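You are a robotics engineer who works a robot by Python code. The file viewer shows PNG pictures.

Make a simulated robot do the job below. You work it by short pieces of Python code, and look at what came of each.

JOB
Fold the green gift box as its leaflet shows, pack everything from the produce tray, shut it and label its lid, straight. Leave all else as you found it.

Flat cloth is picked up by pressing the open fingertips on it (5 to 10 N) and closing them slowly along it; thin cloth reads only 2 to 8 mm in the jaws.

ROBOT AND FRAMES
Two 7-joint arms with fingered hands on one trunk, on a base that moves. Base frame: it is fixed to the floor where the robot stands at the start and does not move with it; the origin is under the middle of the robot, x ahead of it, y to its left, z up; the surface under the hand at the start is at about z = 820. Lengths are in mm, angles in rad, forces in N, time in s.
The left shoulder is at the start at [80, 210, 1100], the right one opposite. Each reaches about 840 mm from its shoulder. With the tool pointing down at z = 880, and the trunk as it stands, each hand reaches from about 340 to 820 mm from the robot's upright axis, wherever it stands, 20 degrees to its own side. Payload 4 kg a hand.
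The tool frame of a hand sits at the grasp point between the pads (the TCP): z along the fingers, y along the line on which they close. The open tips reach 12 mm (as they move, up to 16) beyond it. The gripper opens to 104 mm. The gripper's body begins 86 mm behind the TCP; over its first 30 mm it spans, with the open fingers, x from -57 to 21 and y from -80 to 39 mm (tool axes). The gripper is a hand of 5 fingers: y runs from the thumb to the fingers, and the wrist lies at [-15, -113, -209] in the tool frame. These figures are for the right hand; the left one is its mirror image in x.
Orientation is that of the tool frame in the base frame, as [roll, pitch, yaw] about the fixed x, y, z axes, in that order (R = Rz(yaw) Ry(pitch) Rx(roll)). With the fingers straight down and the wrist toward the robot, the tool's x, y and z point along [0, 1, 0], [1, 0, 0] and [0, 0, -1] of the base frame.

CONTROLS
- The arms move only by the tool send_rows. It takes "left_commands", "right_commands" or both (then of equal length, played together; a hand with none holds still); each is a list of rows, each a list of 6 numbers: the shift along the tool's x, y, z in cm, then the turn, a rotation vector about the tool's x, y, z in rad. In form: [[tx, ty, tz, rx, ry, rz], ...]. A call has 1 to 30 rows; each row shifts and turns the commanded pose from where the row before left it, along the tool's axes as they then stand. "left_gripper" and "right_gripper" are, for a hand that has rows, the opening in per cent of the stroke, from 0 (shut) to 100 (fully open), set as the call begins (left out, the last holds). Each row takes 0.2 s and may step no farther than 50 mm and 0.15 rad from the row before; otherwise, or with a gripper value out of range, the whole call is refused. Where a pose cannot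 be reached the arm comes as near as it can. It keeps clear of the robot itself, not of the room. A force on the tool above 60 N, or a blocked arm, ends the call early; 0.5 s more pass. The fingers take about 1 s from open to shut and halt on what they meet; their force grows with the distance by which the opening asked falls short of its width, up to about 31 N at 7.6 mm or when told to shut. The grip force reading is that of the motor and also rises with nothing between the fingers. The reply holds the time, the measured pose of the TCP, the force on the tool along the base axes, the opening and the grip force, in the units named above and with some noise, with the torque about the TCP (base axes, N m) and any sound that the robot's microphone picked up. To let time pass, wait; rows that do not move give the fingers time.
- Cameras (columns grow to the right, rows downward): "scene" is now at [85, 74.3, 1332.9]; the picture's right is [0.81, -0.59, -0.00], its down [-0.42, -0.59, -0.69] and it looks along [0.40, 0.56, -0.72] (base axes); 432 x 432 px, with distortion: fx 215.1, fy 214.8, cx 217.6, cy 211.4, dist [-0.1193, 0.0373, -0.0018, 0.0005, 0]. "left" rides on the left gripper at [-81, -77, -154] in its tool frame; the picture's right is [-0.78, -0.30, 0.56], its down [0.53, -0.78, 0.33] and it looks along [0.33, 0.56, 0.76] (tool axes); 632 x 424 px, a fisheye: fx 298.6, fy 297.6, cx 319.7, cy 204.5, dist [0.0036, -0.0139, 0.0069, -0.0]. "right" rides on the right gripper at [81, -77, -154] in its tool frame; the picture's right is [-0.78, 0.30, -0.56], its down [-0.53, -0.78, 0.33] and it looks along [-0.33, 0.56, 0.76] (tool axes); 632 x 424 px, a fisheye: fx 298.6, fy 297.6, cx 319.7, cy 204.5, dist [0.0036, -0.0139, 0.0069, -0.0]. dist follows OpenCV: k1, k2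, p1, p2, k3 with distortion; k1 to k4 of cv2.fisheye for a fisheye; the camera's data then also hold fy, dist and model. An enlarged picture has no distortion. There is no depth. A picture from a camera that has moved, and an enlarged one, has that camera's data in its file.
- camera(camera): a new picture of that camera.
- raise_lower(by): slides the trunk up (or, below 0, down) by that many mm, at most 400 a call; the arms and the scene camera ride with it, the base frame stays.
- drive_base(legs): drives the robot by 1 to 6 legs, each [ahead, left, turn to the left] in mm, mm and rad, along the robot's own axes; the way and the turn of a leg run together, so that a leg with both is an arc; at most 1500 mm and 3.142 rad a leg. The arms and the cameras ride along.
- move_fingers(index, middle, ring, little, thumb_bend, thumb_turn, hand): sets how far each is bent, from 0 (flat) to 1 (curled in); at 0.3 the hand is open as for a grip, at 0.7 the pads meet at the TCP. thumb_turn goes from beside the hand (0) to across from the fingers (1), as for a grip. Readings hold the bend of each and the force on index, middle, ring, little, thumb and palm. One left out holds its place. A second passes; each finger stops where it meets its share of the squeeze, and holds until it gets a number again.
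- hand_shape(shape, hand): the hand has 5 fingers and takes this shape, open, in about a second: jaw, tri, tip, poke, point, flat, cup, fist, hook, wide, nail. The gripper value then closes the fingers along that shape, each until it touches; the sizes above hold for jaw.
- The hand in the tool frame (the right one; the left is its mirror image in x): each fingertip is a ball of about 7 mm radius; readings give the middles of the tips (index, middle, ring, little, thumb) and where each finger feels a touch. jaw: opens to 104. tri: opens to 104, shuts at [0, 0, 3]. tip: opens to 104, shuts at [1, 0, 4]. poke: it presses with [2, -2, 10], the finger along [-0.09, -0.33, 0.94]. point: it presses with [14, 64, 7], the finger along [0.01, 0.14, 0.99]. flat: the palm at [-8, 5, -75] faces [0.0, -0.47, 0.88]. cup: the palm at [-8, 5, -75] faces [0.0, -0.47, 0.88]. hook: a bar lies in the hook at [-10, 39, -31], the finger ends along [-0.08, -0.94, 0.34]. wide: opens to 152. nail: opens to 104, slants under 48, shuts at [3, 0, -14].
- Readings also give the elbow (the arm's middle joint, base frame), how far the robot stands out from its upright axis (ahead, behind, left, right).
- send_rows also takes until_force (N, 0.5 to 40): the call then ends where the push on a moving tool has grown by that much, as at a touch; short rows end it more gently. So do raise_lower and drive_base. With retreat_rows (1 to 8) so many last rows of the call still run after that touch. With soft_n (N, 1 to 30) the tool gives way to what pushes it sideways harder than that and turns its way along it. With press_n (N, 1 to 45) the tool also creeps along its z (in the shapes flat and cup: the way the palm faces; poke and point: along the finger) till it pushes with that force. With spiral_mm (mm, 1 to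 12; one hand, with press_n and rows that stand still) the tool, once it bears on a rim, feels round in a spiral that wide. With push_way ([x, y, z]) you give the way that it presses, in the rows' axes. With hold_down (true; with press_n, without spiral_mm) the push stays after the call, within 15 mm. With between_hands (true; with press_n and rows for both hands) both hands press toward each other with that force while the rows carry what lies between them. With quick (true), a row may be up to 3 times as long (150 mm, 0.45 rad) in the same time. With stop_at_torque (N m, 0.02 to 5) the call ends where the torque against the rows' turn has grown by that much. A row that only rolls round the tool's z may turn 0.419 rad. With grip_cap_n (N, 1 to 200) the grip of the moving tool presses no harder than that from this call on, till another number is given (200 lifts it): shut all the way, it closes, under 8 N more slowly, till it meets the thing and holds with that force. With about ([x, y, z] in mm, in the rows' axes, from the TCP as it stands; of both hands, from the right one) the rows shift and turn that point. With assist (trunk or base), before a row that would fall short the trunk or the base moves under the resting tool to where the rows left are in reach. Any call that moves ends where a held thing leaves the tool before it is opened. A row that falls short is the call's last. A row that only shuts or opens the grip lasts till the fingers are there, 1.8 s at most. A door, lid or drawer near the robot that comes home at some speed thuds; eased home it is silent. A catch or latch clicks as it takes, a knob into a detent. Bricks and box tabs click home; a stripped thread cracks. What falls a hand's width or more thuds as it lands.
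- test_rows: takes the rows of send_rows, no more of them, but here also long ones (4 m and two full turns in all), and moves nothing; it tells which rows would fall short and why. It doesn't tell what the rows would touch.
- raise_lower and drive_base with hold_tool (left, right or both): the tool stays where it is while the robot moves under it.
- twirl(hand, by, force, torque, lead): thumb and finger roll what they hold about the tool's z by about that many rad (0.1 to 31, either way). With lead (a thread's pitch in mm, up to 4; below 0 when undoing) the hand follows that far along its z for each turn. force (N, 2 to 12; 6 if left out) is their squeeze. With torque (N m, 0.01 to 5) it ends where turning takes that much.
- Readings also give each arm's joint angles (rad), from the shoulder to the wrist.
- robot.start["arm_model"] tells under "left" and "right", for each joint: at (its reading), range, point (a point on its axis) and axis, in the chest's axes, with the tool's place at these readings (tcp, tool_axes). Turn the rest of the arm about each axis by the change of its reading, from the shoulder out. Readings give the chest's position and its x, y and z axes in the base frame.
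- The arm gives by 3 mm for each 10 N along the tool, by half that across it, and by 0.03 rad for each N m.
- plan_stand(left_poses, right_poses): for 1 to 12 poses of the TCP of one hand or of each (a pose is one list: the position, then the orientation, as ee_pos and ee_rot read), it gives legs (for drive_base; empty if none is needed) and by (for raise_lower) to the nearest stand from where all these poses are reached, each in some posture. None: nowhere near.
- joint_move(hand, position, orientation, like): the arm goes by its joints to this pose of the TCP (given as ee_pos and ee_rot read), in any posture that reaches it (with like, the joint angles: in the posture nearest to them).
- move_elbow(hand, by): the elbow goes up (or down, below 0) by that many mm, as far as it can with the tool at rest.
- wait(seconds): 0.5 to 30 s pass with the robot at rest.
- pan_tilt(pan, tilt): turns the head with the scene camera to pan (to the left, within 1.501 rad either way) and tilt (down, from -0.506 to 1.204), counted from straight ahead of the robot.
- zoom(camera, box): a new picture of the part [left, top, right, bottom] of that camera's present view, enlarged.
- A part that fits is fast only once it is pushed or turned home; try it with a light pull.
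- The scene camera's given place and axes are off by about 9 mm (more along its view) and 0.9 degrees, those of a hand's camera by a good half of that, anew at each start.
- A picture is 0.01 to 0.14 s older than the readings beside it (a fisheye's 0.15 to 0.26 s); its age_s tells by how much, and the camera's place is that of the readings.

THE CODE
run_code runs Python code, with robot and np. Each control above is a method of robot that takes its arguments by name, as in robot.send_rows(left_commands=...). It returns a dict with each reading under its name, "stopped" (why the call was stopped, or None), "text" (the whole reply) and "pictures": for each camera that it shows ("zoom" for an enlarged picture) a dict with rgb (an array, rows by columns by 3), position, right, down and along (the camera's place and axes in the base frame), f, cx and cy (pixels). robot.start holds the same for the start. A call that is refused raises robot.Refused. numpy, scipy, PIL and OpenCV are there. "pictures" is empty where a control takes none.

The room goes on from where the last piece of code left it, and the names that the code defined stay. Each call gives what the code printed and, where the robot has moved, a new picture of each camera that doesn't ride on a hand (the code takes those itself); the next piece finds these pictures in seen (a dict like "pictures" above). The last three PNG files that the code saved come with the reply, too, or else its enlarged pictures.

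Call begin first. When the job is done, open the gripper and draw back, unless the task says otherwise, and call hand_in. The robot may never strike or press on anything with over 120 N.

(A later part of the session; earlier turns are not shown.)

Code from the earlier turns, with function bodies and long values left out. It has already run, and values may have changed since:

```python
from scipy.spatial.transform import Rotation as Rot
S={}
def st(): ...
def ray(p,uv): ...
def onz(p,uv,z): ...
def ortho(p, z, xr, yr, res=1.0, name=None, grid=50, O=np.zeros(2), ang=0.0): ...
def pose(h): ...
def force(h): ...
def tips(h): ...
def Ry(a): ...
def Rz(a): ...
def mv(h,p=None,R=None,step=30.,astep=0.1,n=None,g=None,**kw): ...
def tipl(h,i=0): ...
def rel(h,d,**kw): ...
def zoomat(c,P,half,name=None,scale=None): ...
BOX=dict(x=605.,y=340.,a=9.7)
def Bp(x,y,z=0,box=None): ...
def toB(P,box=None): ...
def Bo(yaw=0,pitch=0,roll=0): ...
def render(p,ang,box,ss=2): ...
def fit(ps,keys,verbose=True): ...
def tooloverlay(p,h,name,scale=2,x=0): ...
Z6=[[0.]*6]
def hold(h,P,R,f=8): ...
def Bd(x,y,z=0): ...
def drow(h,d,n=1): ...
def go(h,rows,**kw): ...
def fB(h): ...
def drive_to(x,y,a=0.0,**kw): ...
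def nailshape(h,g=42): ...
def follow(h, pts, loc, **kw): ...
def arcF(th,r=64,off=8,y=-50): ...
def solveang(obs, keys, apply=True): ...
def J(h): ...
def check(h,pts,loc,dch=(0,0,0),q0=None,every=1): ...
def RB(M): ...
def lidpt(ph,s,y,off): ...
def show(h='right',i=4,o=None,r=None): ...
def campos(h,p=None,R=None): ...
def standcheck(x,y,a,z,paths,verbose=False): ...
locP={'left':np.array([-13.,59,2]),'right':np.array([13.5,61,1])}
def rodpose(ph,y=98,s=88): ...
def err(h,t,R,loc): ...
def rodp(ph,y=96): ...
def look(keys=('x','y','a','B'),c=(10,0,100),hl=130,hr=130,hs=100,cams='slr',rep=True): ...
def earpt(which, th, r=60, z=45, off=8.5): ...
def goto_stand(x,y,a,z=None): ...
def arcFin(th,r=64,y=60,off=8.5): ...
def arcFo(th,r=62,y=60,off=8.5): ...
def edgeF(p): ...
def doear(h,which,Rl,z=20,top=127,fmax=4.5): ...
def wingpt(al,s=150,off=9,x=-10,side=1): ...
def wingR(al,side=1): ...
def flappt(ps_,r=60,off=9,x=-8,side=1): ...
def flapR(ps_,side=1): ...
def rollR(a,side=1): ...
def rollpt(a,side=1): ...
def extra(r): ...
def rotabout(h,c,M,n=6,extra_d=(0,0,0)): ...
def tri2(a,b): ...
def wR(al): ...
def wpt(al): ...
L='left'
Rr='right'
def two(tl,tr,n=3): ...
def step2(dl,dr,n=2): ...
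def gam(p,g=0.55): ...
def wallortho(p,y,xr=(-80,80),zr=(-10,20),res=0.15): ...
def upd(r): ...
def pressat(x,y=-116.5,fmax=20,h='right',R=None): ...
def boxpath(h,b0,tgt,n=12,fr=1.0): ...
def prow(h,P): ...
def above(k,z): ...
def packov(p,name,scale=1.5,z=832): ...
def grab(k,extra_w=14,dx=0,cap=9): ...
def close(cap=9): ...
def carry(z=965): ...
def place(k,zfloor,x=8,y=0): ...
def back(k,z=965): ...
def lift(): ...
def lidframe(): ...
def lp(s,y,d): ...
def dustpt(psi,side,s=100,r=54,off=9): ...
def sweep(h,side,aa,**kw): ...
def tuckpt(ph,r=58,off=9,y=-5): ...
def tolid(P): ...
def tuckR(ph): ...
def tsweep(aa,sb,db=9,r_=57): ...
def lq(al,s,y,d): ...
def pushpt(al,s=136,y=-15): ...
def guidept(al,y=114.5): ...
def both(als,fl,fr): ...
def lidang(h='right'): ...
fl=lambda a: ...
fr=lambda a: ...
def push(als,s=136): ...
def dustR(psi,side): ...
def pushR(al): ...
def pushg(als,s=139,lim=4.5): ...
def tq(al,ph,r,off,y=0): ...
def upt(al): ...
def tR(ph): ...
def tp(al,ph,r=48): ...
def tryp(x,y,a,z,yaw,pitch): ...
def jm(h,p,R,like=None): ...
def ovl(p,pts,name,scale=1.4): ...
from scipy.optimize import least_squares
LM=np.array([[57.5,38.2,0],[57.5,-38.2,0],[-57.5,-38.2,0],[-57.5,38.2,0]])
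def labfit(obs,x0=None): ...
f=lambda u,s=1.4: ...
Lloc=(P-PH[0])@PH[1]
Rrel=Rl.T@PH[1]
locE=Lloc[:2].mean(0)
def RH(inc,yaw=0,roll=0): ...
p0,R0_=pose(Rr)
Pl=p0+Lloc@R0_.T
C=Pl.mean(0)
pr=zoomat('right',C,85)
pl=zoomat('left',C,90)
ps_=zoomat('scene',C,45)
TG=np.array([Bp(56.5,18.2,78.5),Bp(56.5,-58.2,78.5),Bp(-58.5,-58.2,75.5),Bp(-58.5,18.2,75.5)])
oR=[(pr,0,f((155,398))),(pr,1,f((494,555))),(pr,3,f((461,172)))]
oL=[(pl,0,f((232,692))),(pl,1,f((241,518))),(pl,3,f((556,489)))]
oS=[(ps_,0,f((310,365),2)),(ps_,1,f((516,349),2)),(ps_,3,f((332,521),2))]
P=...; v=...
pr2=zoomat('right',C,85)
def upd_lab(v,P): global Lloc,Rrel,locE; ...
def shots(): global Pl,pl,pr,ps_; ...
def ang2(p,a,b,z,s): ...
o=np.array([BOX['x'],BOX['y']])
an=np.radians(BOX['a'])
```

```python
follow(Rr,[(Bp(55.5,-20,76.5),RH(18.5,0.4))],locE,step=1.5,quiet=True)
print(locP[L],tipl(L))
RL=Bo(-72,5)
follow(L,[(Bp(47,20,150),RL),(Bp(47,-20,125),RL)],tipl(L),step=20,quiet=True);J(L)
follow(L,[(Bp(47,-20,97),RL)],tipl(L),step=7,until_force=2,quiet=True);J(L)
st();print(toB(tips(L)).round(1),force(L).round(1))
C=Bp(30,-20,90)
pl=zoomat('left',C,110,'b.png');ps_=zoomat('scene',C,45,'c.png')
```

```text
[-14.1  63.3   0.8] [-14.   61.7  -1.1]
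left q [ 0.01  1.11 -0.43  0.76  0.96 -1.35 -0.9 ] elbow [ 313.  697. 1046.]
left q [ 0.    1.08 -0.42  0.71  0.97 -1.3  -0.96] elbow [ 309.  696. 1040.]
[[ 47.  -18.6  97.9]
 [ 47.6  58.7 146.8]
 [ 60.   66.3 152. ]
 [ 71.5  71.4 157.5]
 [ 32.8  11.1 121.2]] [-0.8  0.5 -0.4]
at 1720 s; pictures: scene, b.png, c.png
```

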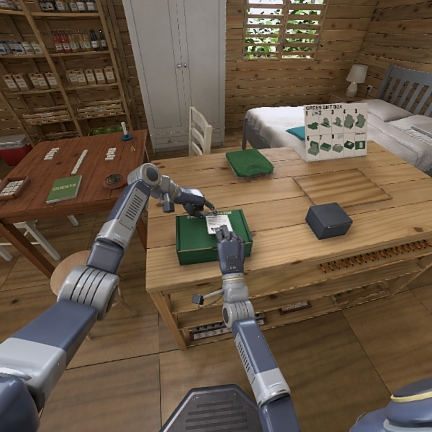

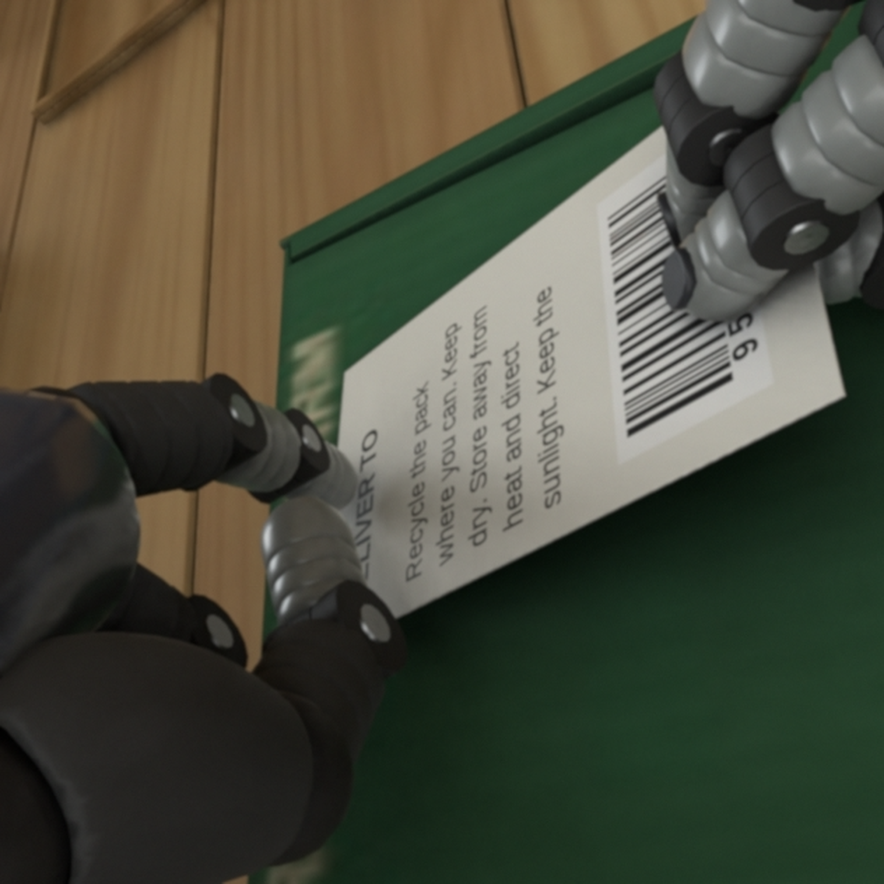

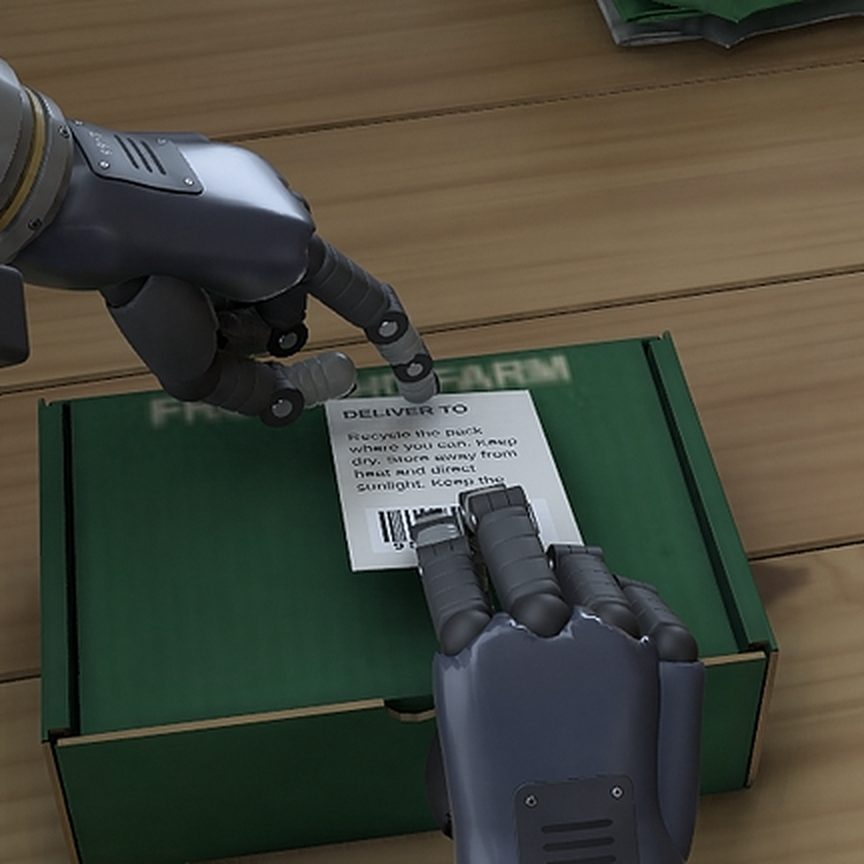

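```python
print('S label',ang2(ps_,(325,397),(528,391),78.5,2),'back',ang2(ps_,(72,399),(644,340),79,2))
ortho(ps_,898.5,(-95,95),(-125,125),0.25,'a.png',grid=20,O=o,ang=an);ortho(pl,898.5,(-95,95),(-125,125),0.25,'b.png',grid=20,O=o,ang=an)
p0,R0_=pose(Rr);Pl=p0+Lloc@R0_.T;pr=zoomat('right',Pl.mean(0),85);ovl(pr,Pl,'c.png');print(np.array([toB(x) for x in Pl]).round(1));print(S['right_fingertips'],S['right_touch'],S['right_finger forces'],force(Rr),S['right_ft_torque'])
```

```text
S label (array([64.9, 14.7]), array([ 56.2, -60.7]), -6.57) back (array([ 78., 108.]), array([  76.3, -110. ]), -0.46)
[[ 56.2  17.8  75.9]
 [ 56.9 -58.6  75.9]
 [-52.1 -59.5 112.6]
 [-52.8  16.9 112.6]]
[[7.5, 4.3, 4.1], [-8.0, 4.4, 2.8], [-24.5, -5.1, -66.3], [-37.0, -4.9, -71.6], [0.2, -5.2, 1.6]] [[7.3, 0.1, 3.8], [-7.6, 0.7, 2.8], None, None, [0.4, 0.4, 1.7]] [6.2, 6.5, 0.0, 0.0, 12.7, 0.0] [-0.163  0.702  0.5  ] [0.01, -0.02, 0.03]
at 1720 s; pictures: a.png, b.png, c.png
```

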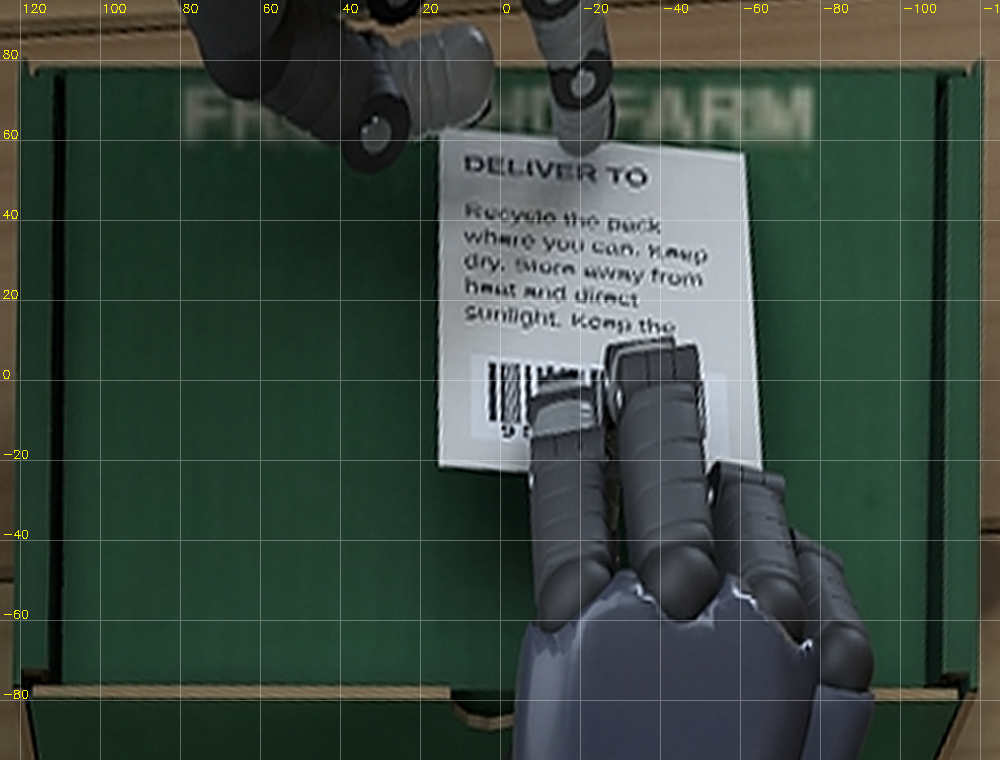

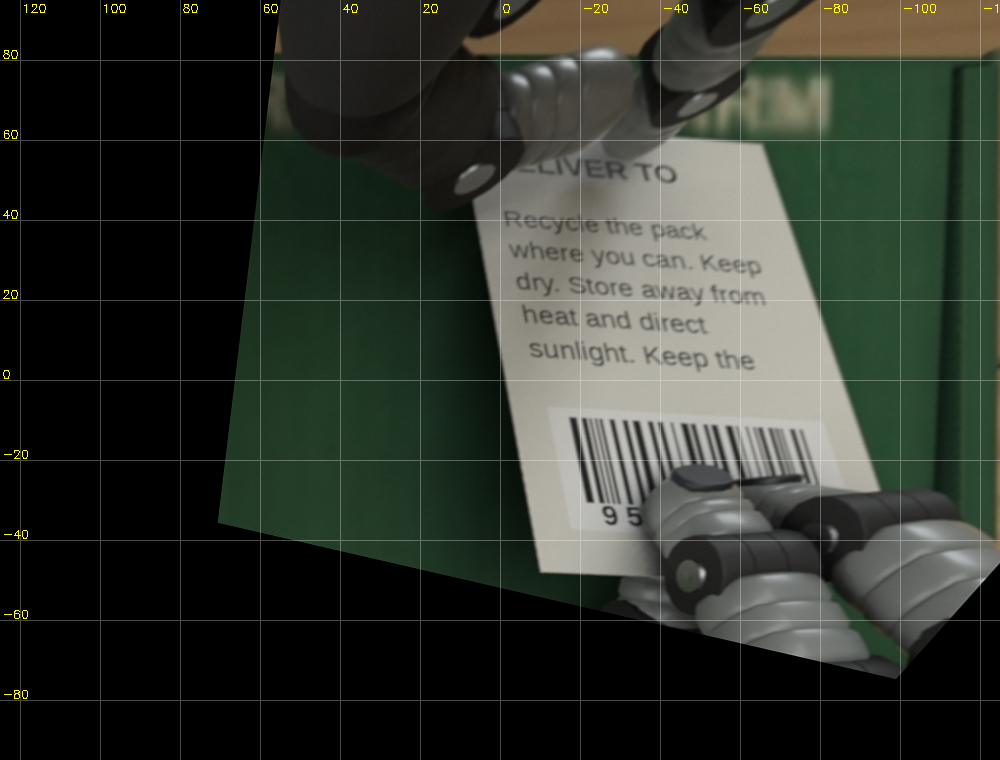

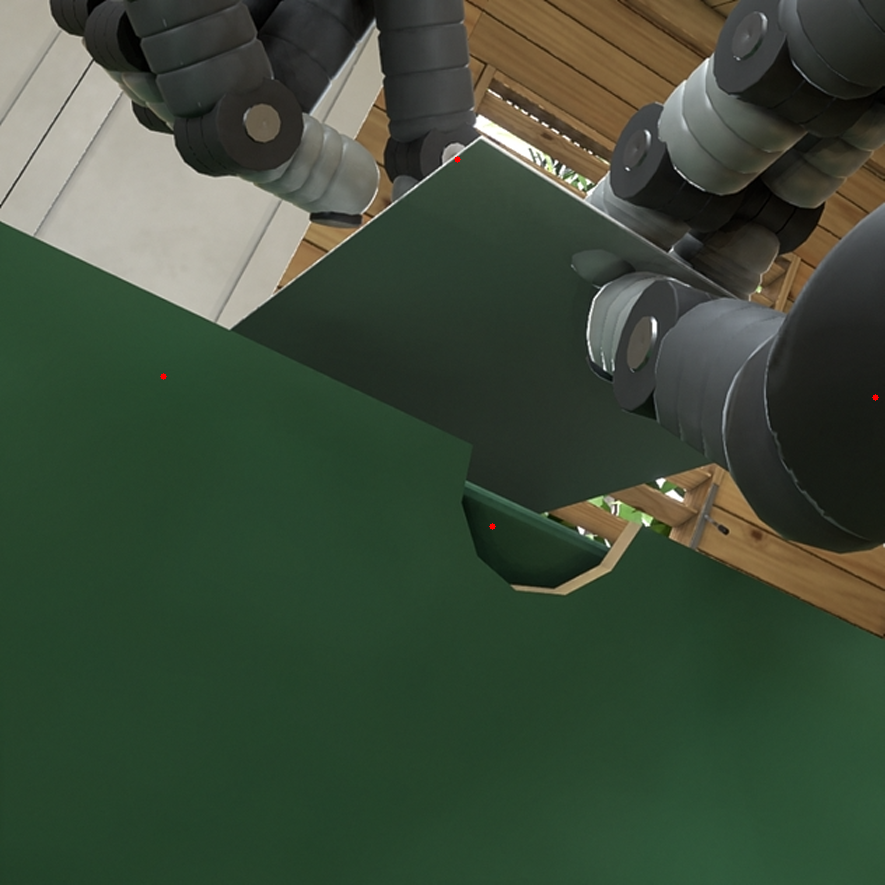

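```python
def labfit2(obs,lines=(),x0=None):
    def pts(v): return np.array([Bp(*q) for q in (LM@Rot.from_euler('ZYX',v[3:],degrees=True).as_matrix().T+v[:3])])
    def res(v):
        P=pts(v);o=[]
        for p,i,uv in obs:
            d=ray(p,uv)[0];w=P[i]-p['position'];o+=list(w-d*(w@d))
        for p,(i,j),uv in lines:
            d=ray(p,uv)[0];n=np.cross(d,P[j]-P[i]);o.append((P[i]-p['position'])@n/np.linalg.norm(n))
        return o
    s=least_squares(res,x0 if x0 is not None else [0,-20,100,0,15,0]);print('label c',s.x[:3].round(1),'yaw,pitch,roll',s.x[3:].round(2),'rms',np.sqrt(np.mean(s.fun**2)).round(2));return s.x,pts(s.x)
oS=[(ps_,0,f((325,397),2)),(ps_,1,f((528,391),2)),(ps_,3,f((352,571),2))]
oL=[(pl,1,f((344,371))),(pl,3,f((846,396)))];oR=[(pr,3,f((479,138)))]
lL=[(pl,(0,3),f((405,615))),(pl,(1,2),f((660,128))),(pl,(2,3),f((820,265)))]
lR=[(pr,(0,3),f((231,327))),(pr,(1,2),f((546,512))),(pr,(1,2),f((700,467))),(pr,(2,3),f((745,297)))]
labfit2(oS+oL,lL);labfit2(oS+oR,lR);labfit2(oL+oR,lL+lR);v,P=labfit2(oS+oL+oR,lL+lR)
print(np.array([toB(x) for x in P]).round(1));print(((P-p0)@R0_).round(1))
```

```text
label c [  1.6 -21.8  99.5] yaw,pitch,roll [-1.32 16.24  2.56] rms 0.88
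label c [  0.  -22.2  98.2] yaw,pitch,roll [-1.21 16.01  4.05] rms 0.94
label c [  2.4 -24.1  98.5] yaw,pitch,roll [-1.19 16.55  2.93] rms 0.68
label c [  1.9 -22.9  98.4] yaw,pitch,roll [-1.1  16.42  3.06] rms 1.05
[[ 58.3  14.1  84.1]
 [ 55.7 -62.1  80.1]
 [-54.6 -60.  112.7]
 [-51.9  16.2 116.6]]
[[ 33.3  -8.2 107.4]
 [-43.1  -9.5 105.6]
 [-40.5   0.9  -8.9]
 [ 35.8   2.2  -7.1]]
at 1720 s; pictures: none, as the robot has not moved
```

```python
upd_lab(v,P)
follow(Rr,[(Bp(57,-23.5,84),RH(16.4,-0.8,2)),(Bp(56,-21.5,83),RH(17,0,0)),(Bp(56,-21.5,80),RH(17,0,0))],locE,step=2,quiet=True)
dn=[float(x) for x in pose(L)[1].T@np.array([0,0,-1.])]
r=go(L,drow(L,[0,-1,-12],8),until_force=1.0,quiet=True);print(toB(tips(L)[0]).round(1),force(L).round(1),S['left_finger forces'],r['stopped'])
r=go(L,Z6*3,press_n=2,push_way=dn,hold_down=True,quiet=True);print(toB(tips(L)[0]).round(1),force(L).round(1),S['left_finger forces'],r['stopped'],S.get('left_still pressing with'))
C=Bp(10,-20,90)
pl=zoomat('left',C,120,'b.png');ps_=zoomat('scene',C,45,'c.png');ortho(ps_,898.5,(-95,95),(-125,125),0.25,'a.png',grid=20,O=o,ang=an);
print(S['right_finger forces'],force(Rr))
```

```text
[ 48.7 -22.1  87.7] [-0.   0.5  1.5] [1.2, 0.0, 0.0, 0.1, 0.0, 0.1] stopped in row 7 (left hand): the force on the tool changed by as much as was asked; the commanded pose now lies on the row's line, as far along as the tool got
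[ 49.3 -20.8  88.3] [0.3 0.4 2.6] [2.3, 0.0, 0.1, 0.1, 0.0, 0.1] None 2
[6.2, 6.5, 0.0, 0.1, 12.8, 0.1] [-0.012 -0.316 -0.7  ]
at 1724 s; pictures: scene, b.png, c.png, a.png
```

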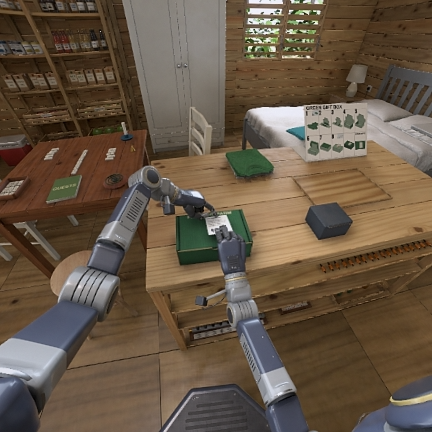

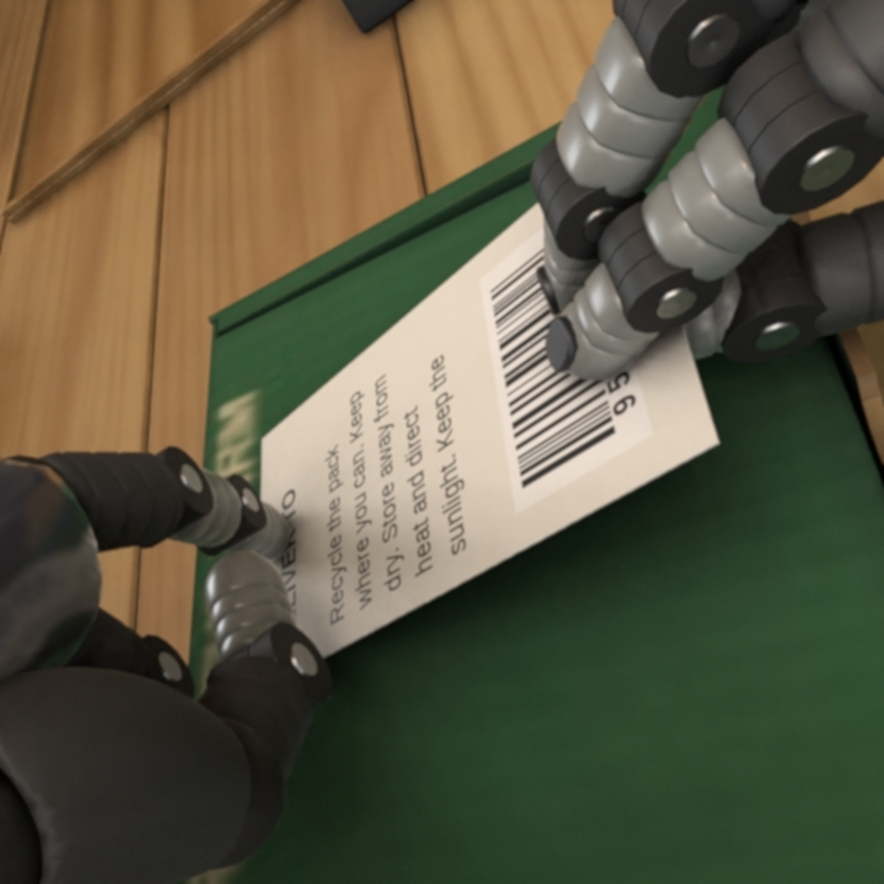

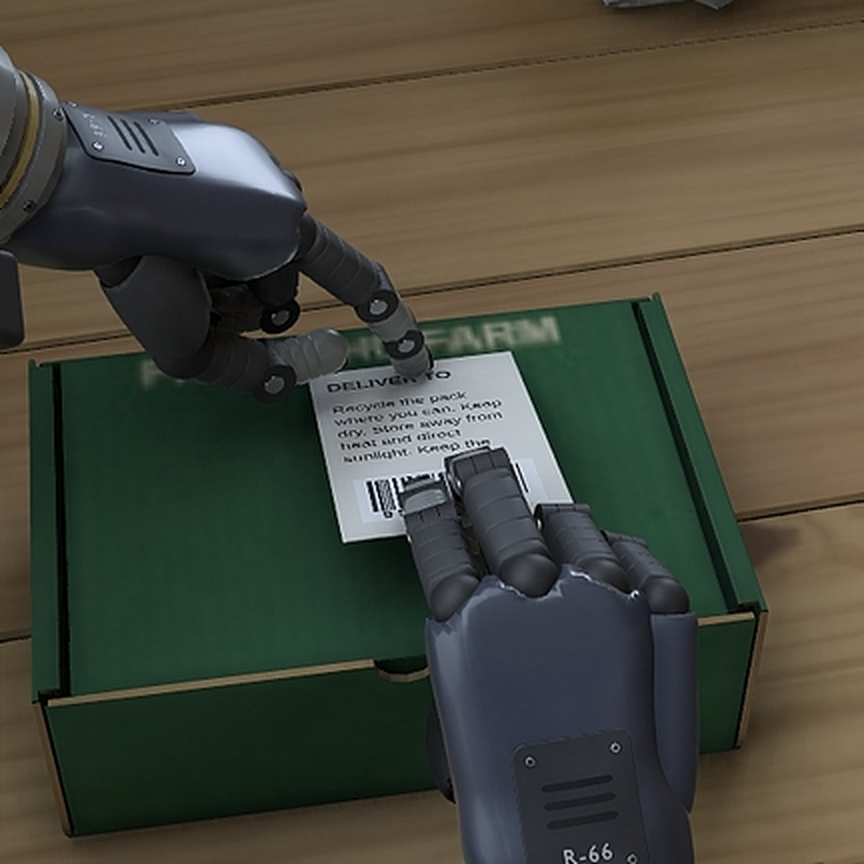

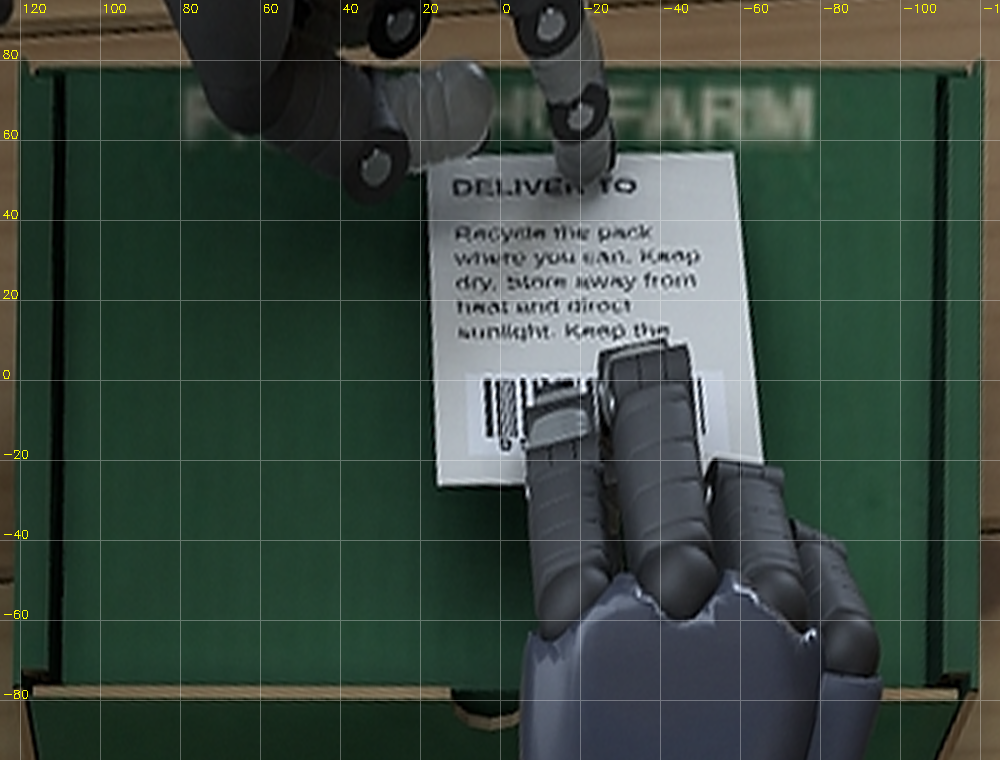

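```python
r=go(Rr,Z6*3,right_gripper=8,quiet=True);print(toB(tips(Rr)[[0,1,4]]).round(1),S['right_finger forces'],force(L).round(1),r['stopped'])
r=go(Rr,Z6*3,right_gripper=20,quiet=True);print(toB(tips(Rr)[[0,1,4]]).round(1),S['right_finger forces'],force(L).round(1),toB(tips(L)[0]).round(1),r['stopped'],S.get('left_still pressing with'))
pl=zoomat('left',C,120,'b.png');pr=zoomat('right',Bp(-30,-20,95),100,'c.png');ps_=zoomat('scene',C,45);ortho(ps_,898.5,(-95,95),(-125,125),0.25,'a.png',grid=20,O=o,ang=an);
```

```text
[[-41.  -10.9 119.6]
 [-41.5 -27.  118.4]
 [-47.5 -19.8  99.1]] [0.1, 0.0, 0.1, 0.0, 0.1, 0.0] [ 0.8 -1.2  2.8] None
[[-39.4  -9.9 126. ]
 [-38.8 -27.4 128.5]
 [-47.5 -20.3  92.4]] [0.0, 0.1, 0.0, 0.0, 4.5, 0.1] [1.7 0.1 2. ] [ 48.6 -19.7  88.5] None 2
at 1727 s; pictures: scene, b.png, c.png, a.png
```

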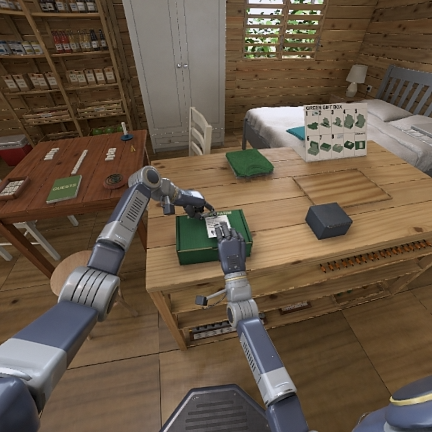

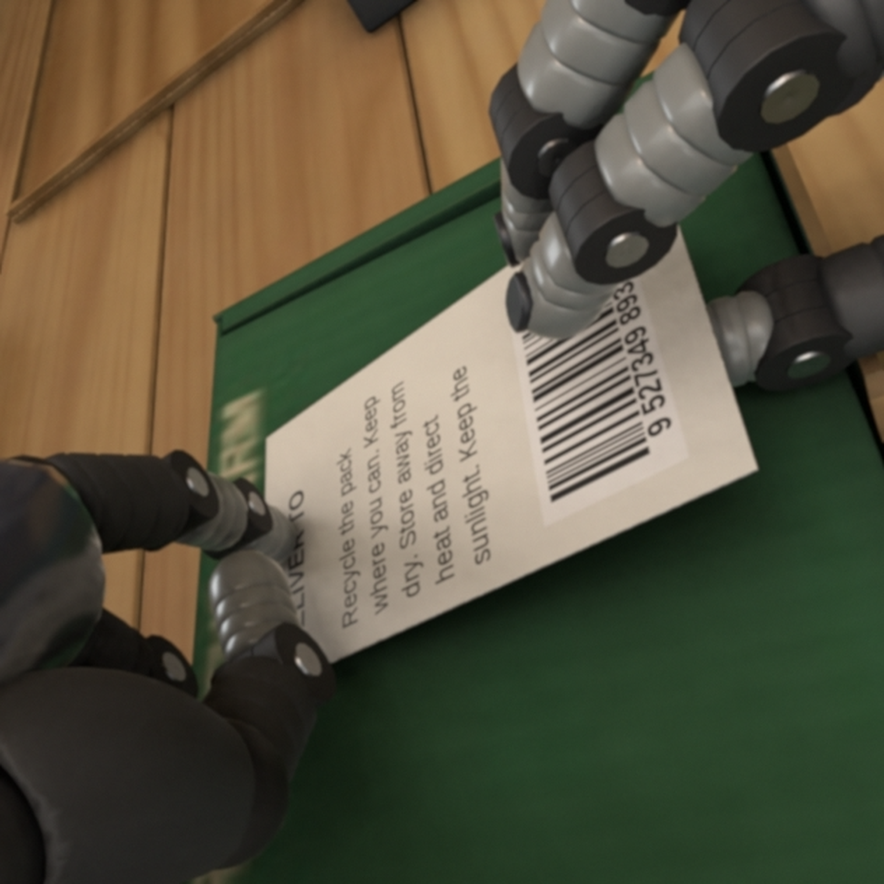

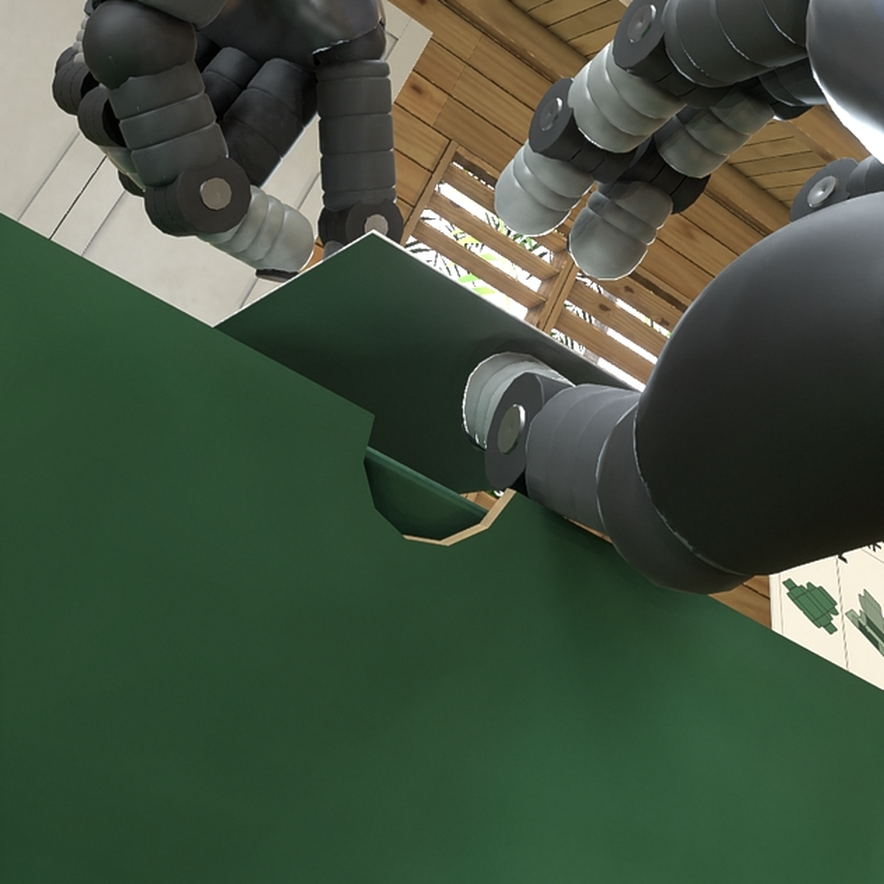

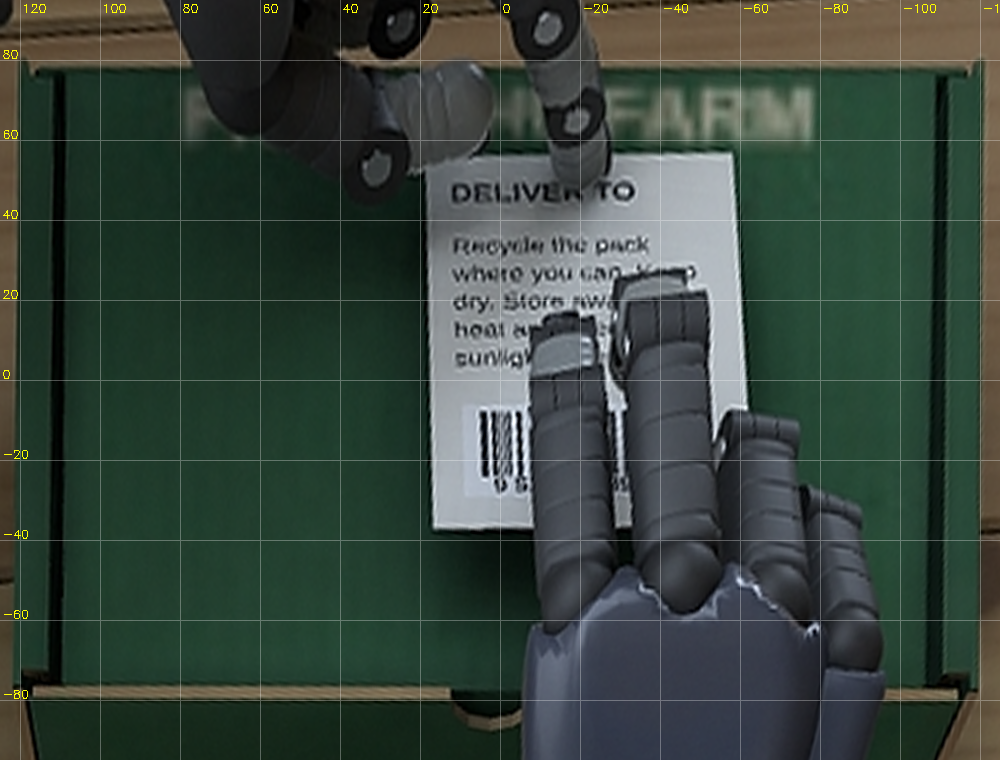

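```python
lt=tipl(Rr,4);Rn=pose(Rr)[1];t0=toB(tips(Rr)[4])
def Rp(d): return Rz(BOX['a'])@Ry(d)@Rz(-BOX['a'])@Rn
print((Rp(15)@[0,0,1]).round(2),(Rn@[0,0,1]).round(2))
r=follow(Rr,[(Bp(t0[0],t0[1],t0[2]+2.5),Rp(3)),(Bp(t0[0]-2,t0[1],t0[2]+1),Rp(16))],lt,step=2,quiet=True)
print(toB(tips(Rr)[[0,1,4]]).round(1),S['right_finger forces'],force(Rr).round(1),force(L).round(1),r['stopped']);J(Rr)
pl=zoomat('left',C,120,'b.png');pr=zoomat('right',Bp(-30,-20,95),100,'c.png');ps_=zoomat('scene',C,45);ortho(ps_,898.5,(-95,95),(-125,125),0.25,'a.png',grid=20,O=o,ang=an);
```

```text
[ 0.89 -0.01 -0.45] [ 0.98 -0.02 -0.2 ]
[[-32.3 -10.4 122.7]
 [-31.  -28.  125. ]
 [-49.7 -20.   90.7]] [0.1, 0.0, 0.0, 0.0, 0.2, 0.1] [-0.  -0.3  0.4] [-0.6  1.2  2.7] None
right q [-1.87  0.32  1.76  1.62 -0.28  0.18 -0.04] elbow [-25. 389. 914.]
at 1728 s; pictures: scene, b.png, c.png, a.png
```

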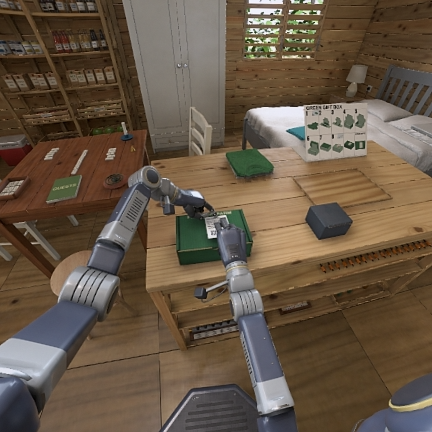

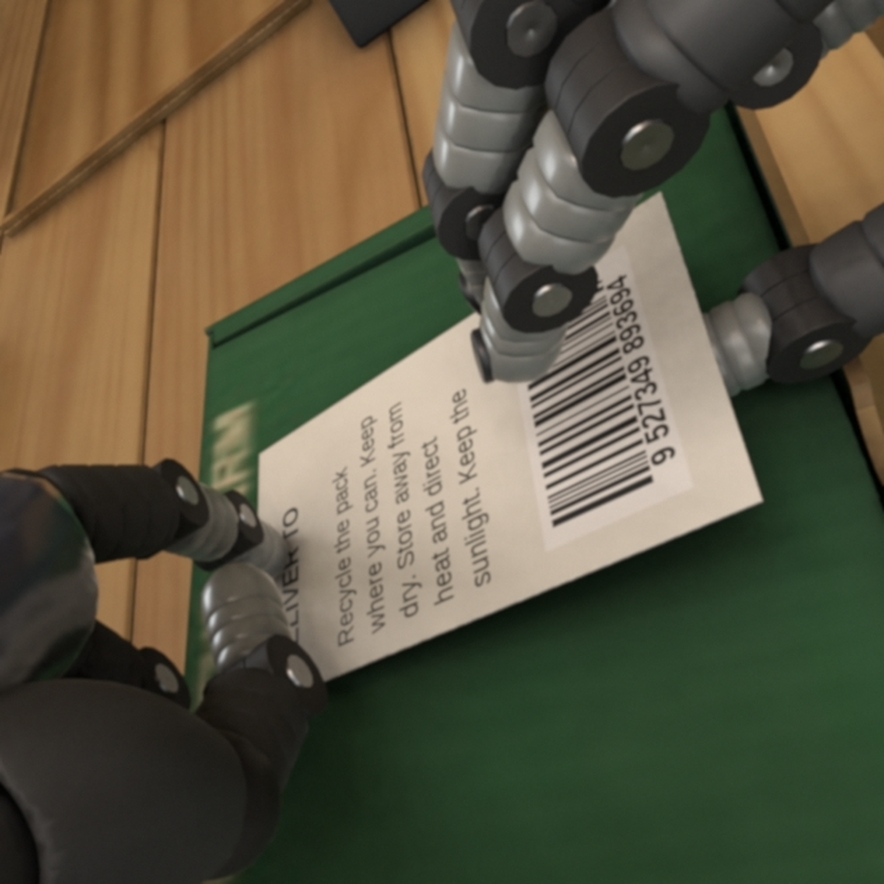

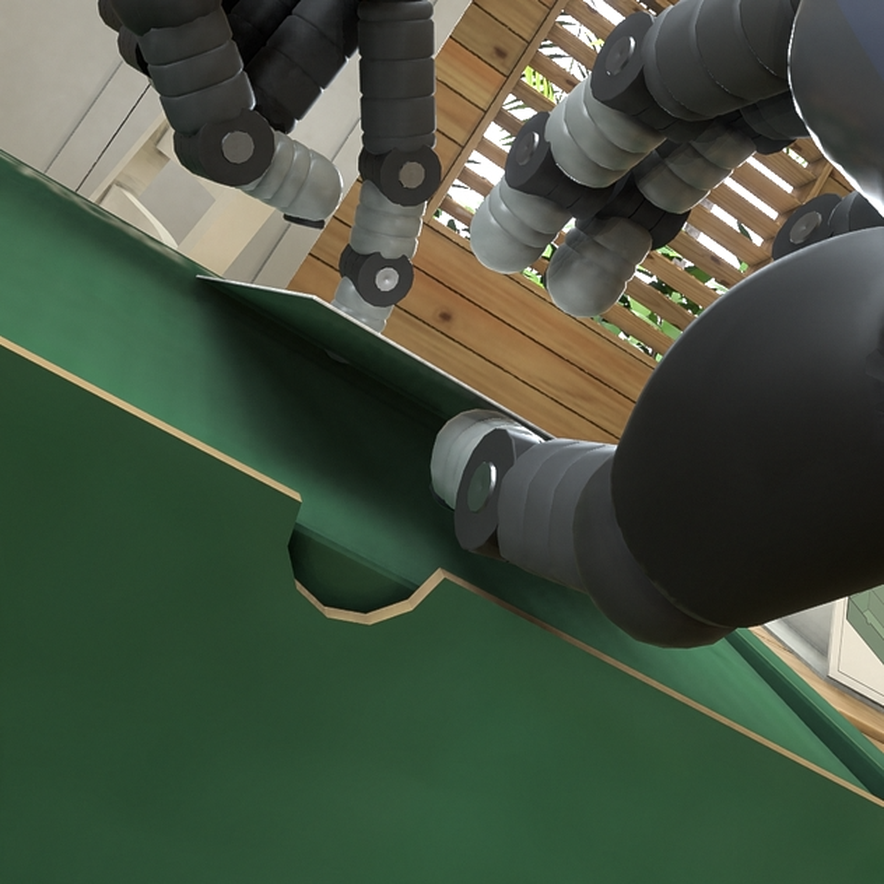

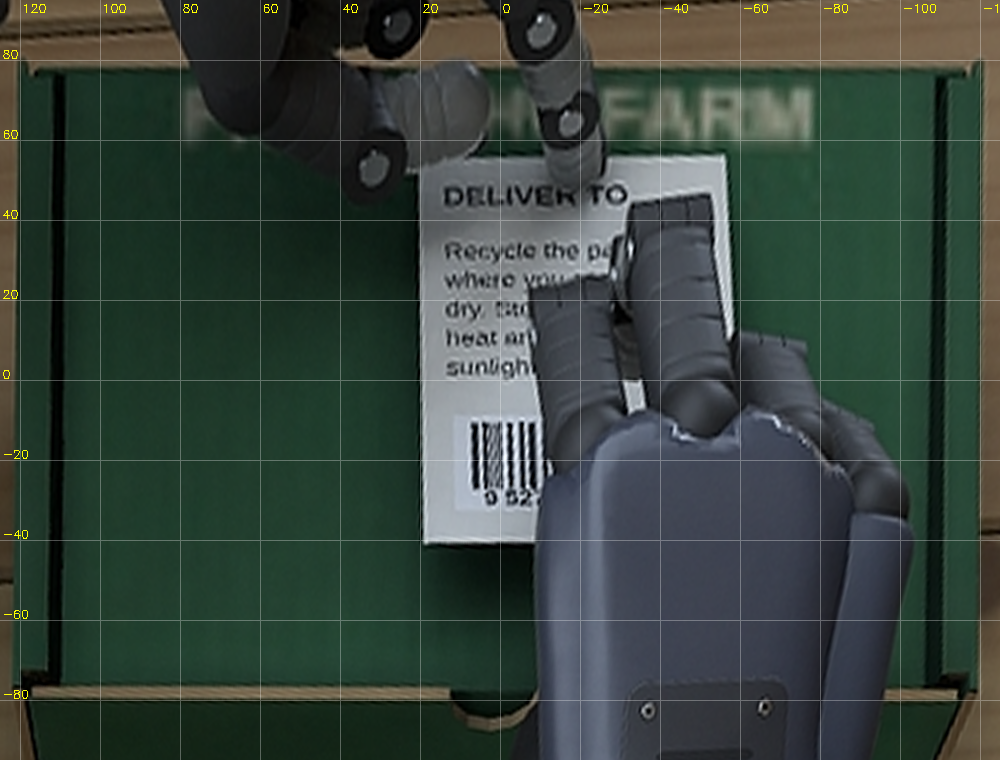

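```python
Rn=pose(Rr)[1]
r=follow(Rr,[(Bp(-58,-20.5,89),Rn),(Bp(-68,-20.5,89.5),Rn),(Bp(-80,-20.5,95),Rn)],lt,step=3,quiet=True)
print(toB(tips(Rr)[[0,1,4]]).round(1),S['right_finger forces'],force(Rr).round(1),force(L).round(1),toB(tips(L)[0]).round(1),r['stopped']);J(Rr)
pl=zoomat('left',C,120,'b.png');pr=zoomat('right',Bp(-30,-20,95),100,'c.png');ps_=zoomat('scene',C,45);ortho(ps_,898.5,(-95,95),(-125,125),0.25,'a.png',grid=20,O=o,ang=an);
```

```text
[[-63.5  -7.1 125. ]
 [-62.1 -24.7 127.3]
 [-80.7 -17.   94.1]] [0.0, 0.0, 0.1, 0.0, 0.0, 0.0] [0.7 0.7 0.2] [-0.9 -0.3  1.3] [ 48.7 -20.5  84.7] None
right q [-1.86  0.64  2.04  1.7  -1.25  0.42  0.68] elbow [-42. 476. 962.]
at 1731 s; pictures: scene, b.png, c.png, a.png
```

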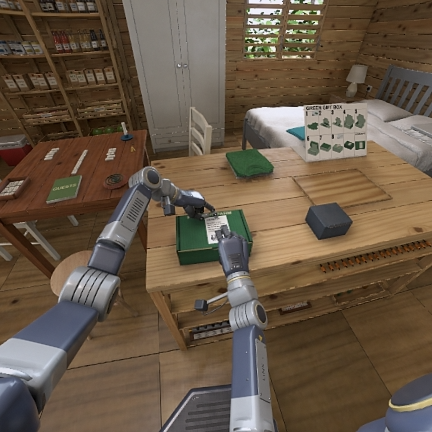

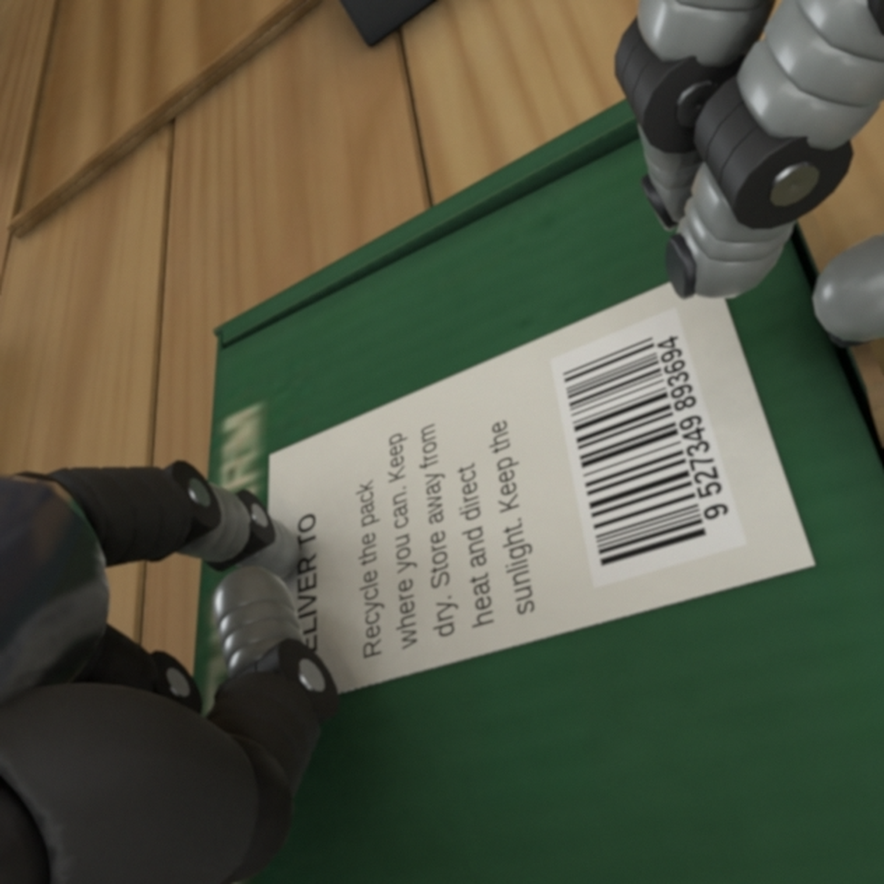

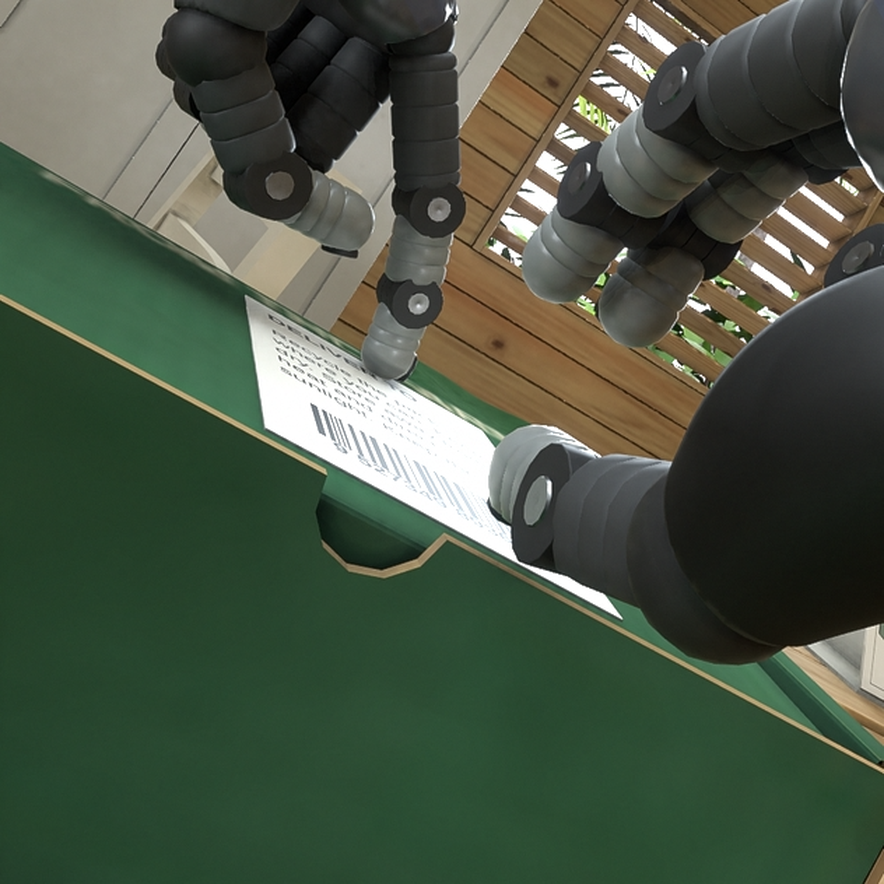

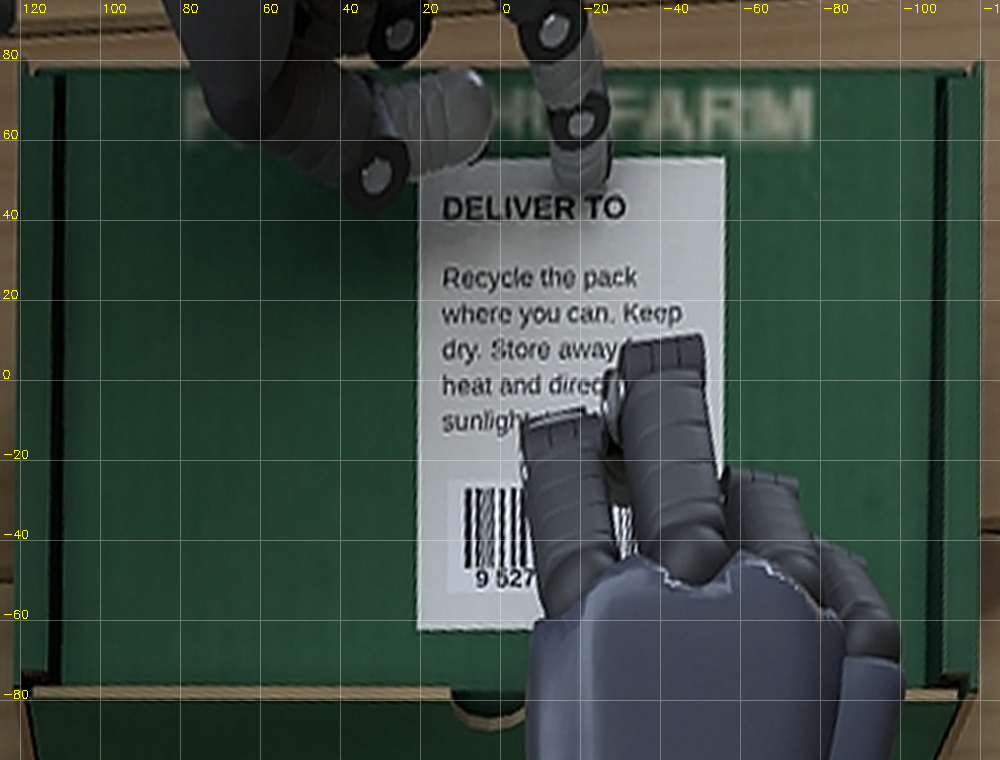

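```python
rel(L,[0,0,14],n=2,quiet=True)
mv(Rr,pose(Rr)[0]+[0,-20,60],step=15,quiet=True);J(Rr)
mv(Rr,[480,170,1020],Bo(5,50),step=25);J(Rr)
ps_=zoomat('scene',Bp(0,0,70),48,'b.png');ortho(ps_,897.3,(-95,95),(-125,125),0.25,'a.png',grid=20,O=o,ang=an);print(toB(tips(L)[0]))
```

```text
right q [-1.76  0.73  1.98  1.89 -1.81  0.44  1.18] elbow [-26. 496. 975.]
right pos [ 479.5  168.8 1019.6] z [ 0.77  0.03 -0.64] y [0.64 0.02 0.77] F [ 0.1 -0.1 -0.3] w 20.4 ff [0.0, 0.0, 0.0, 0.1, 0.0, 0.0]
  >> right joints allow a turn about the tool's z of: [0.698, -4.887]
right q [-0.67  0.57  1.47  1.94 -2.38  1.21  1.98] elbow [136. 398. 945.]
[ 48.29  -17.347  98.406]
at 1736 s; pictures: scene, b.png, a.png
```

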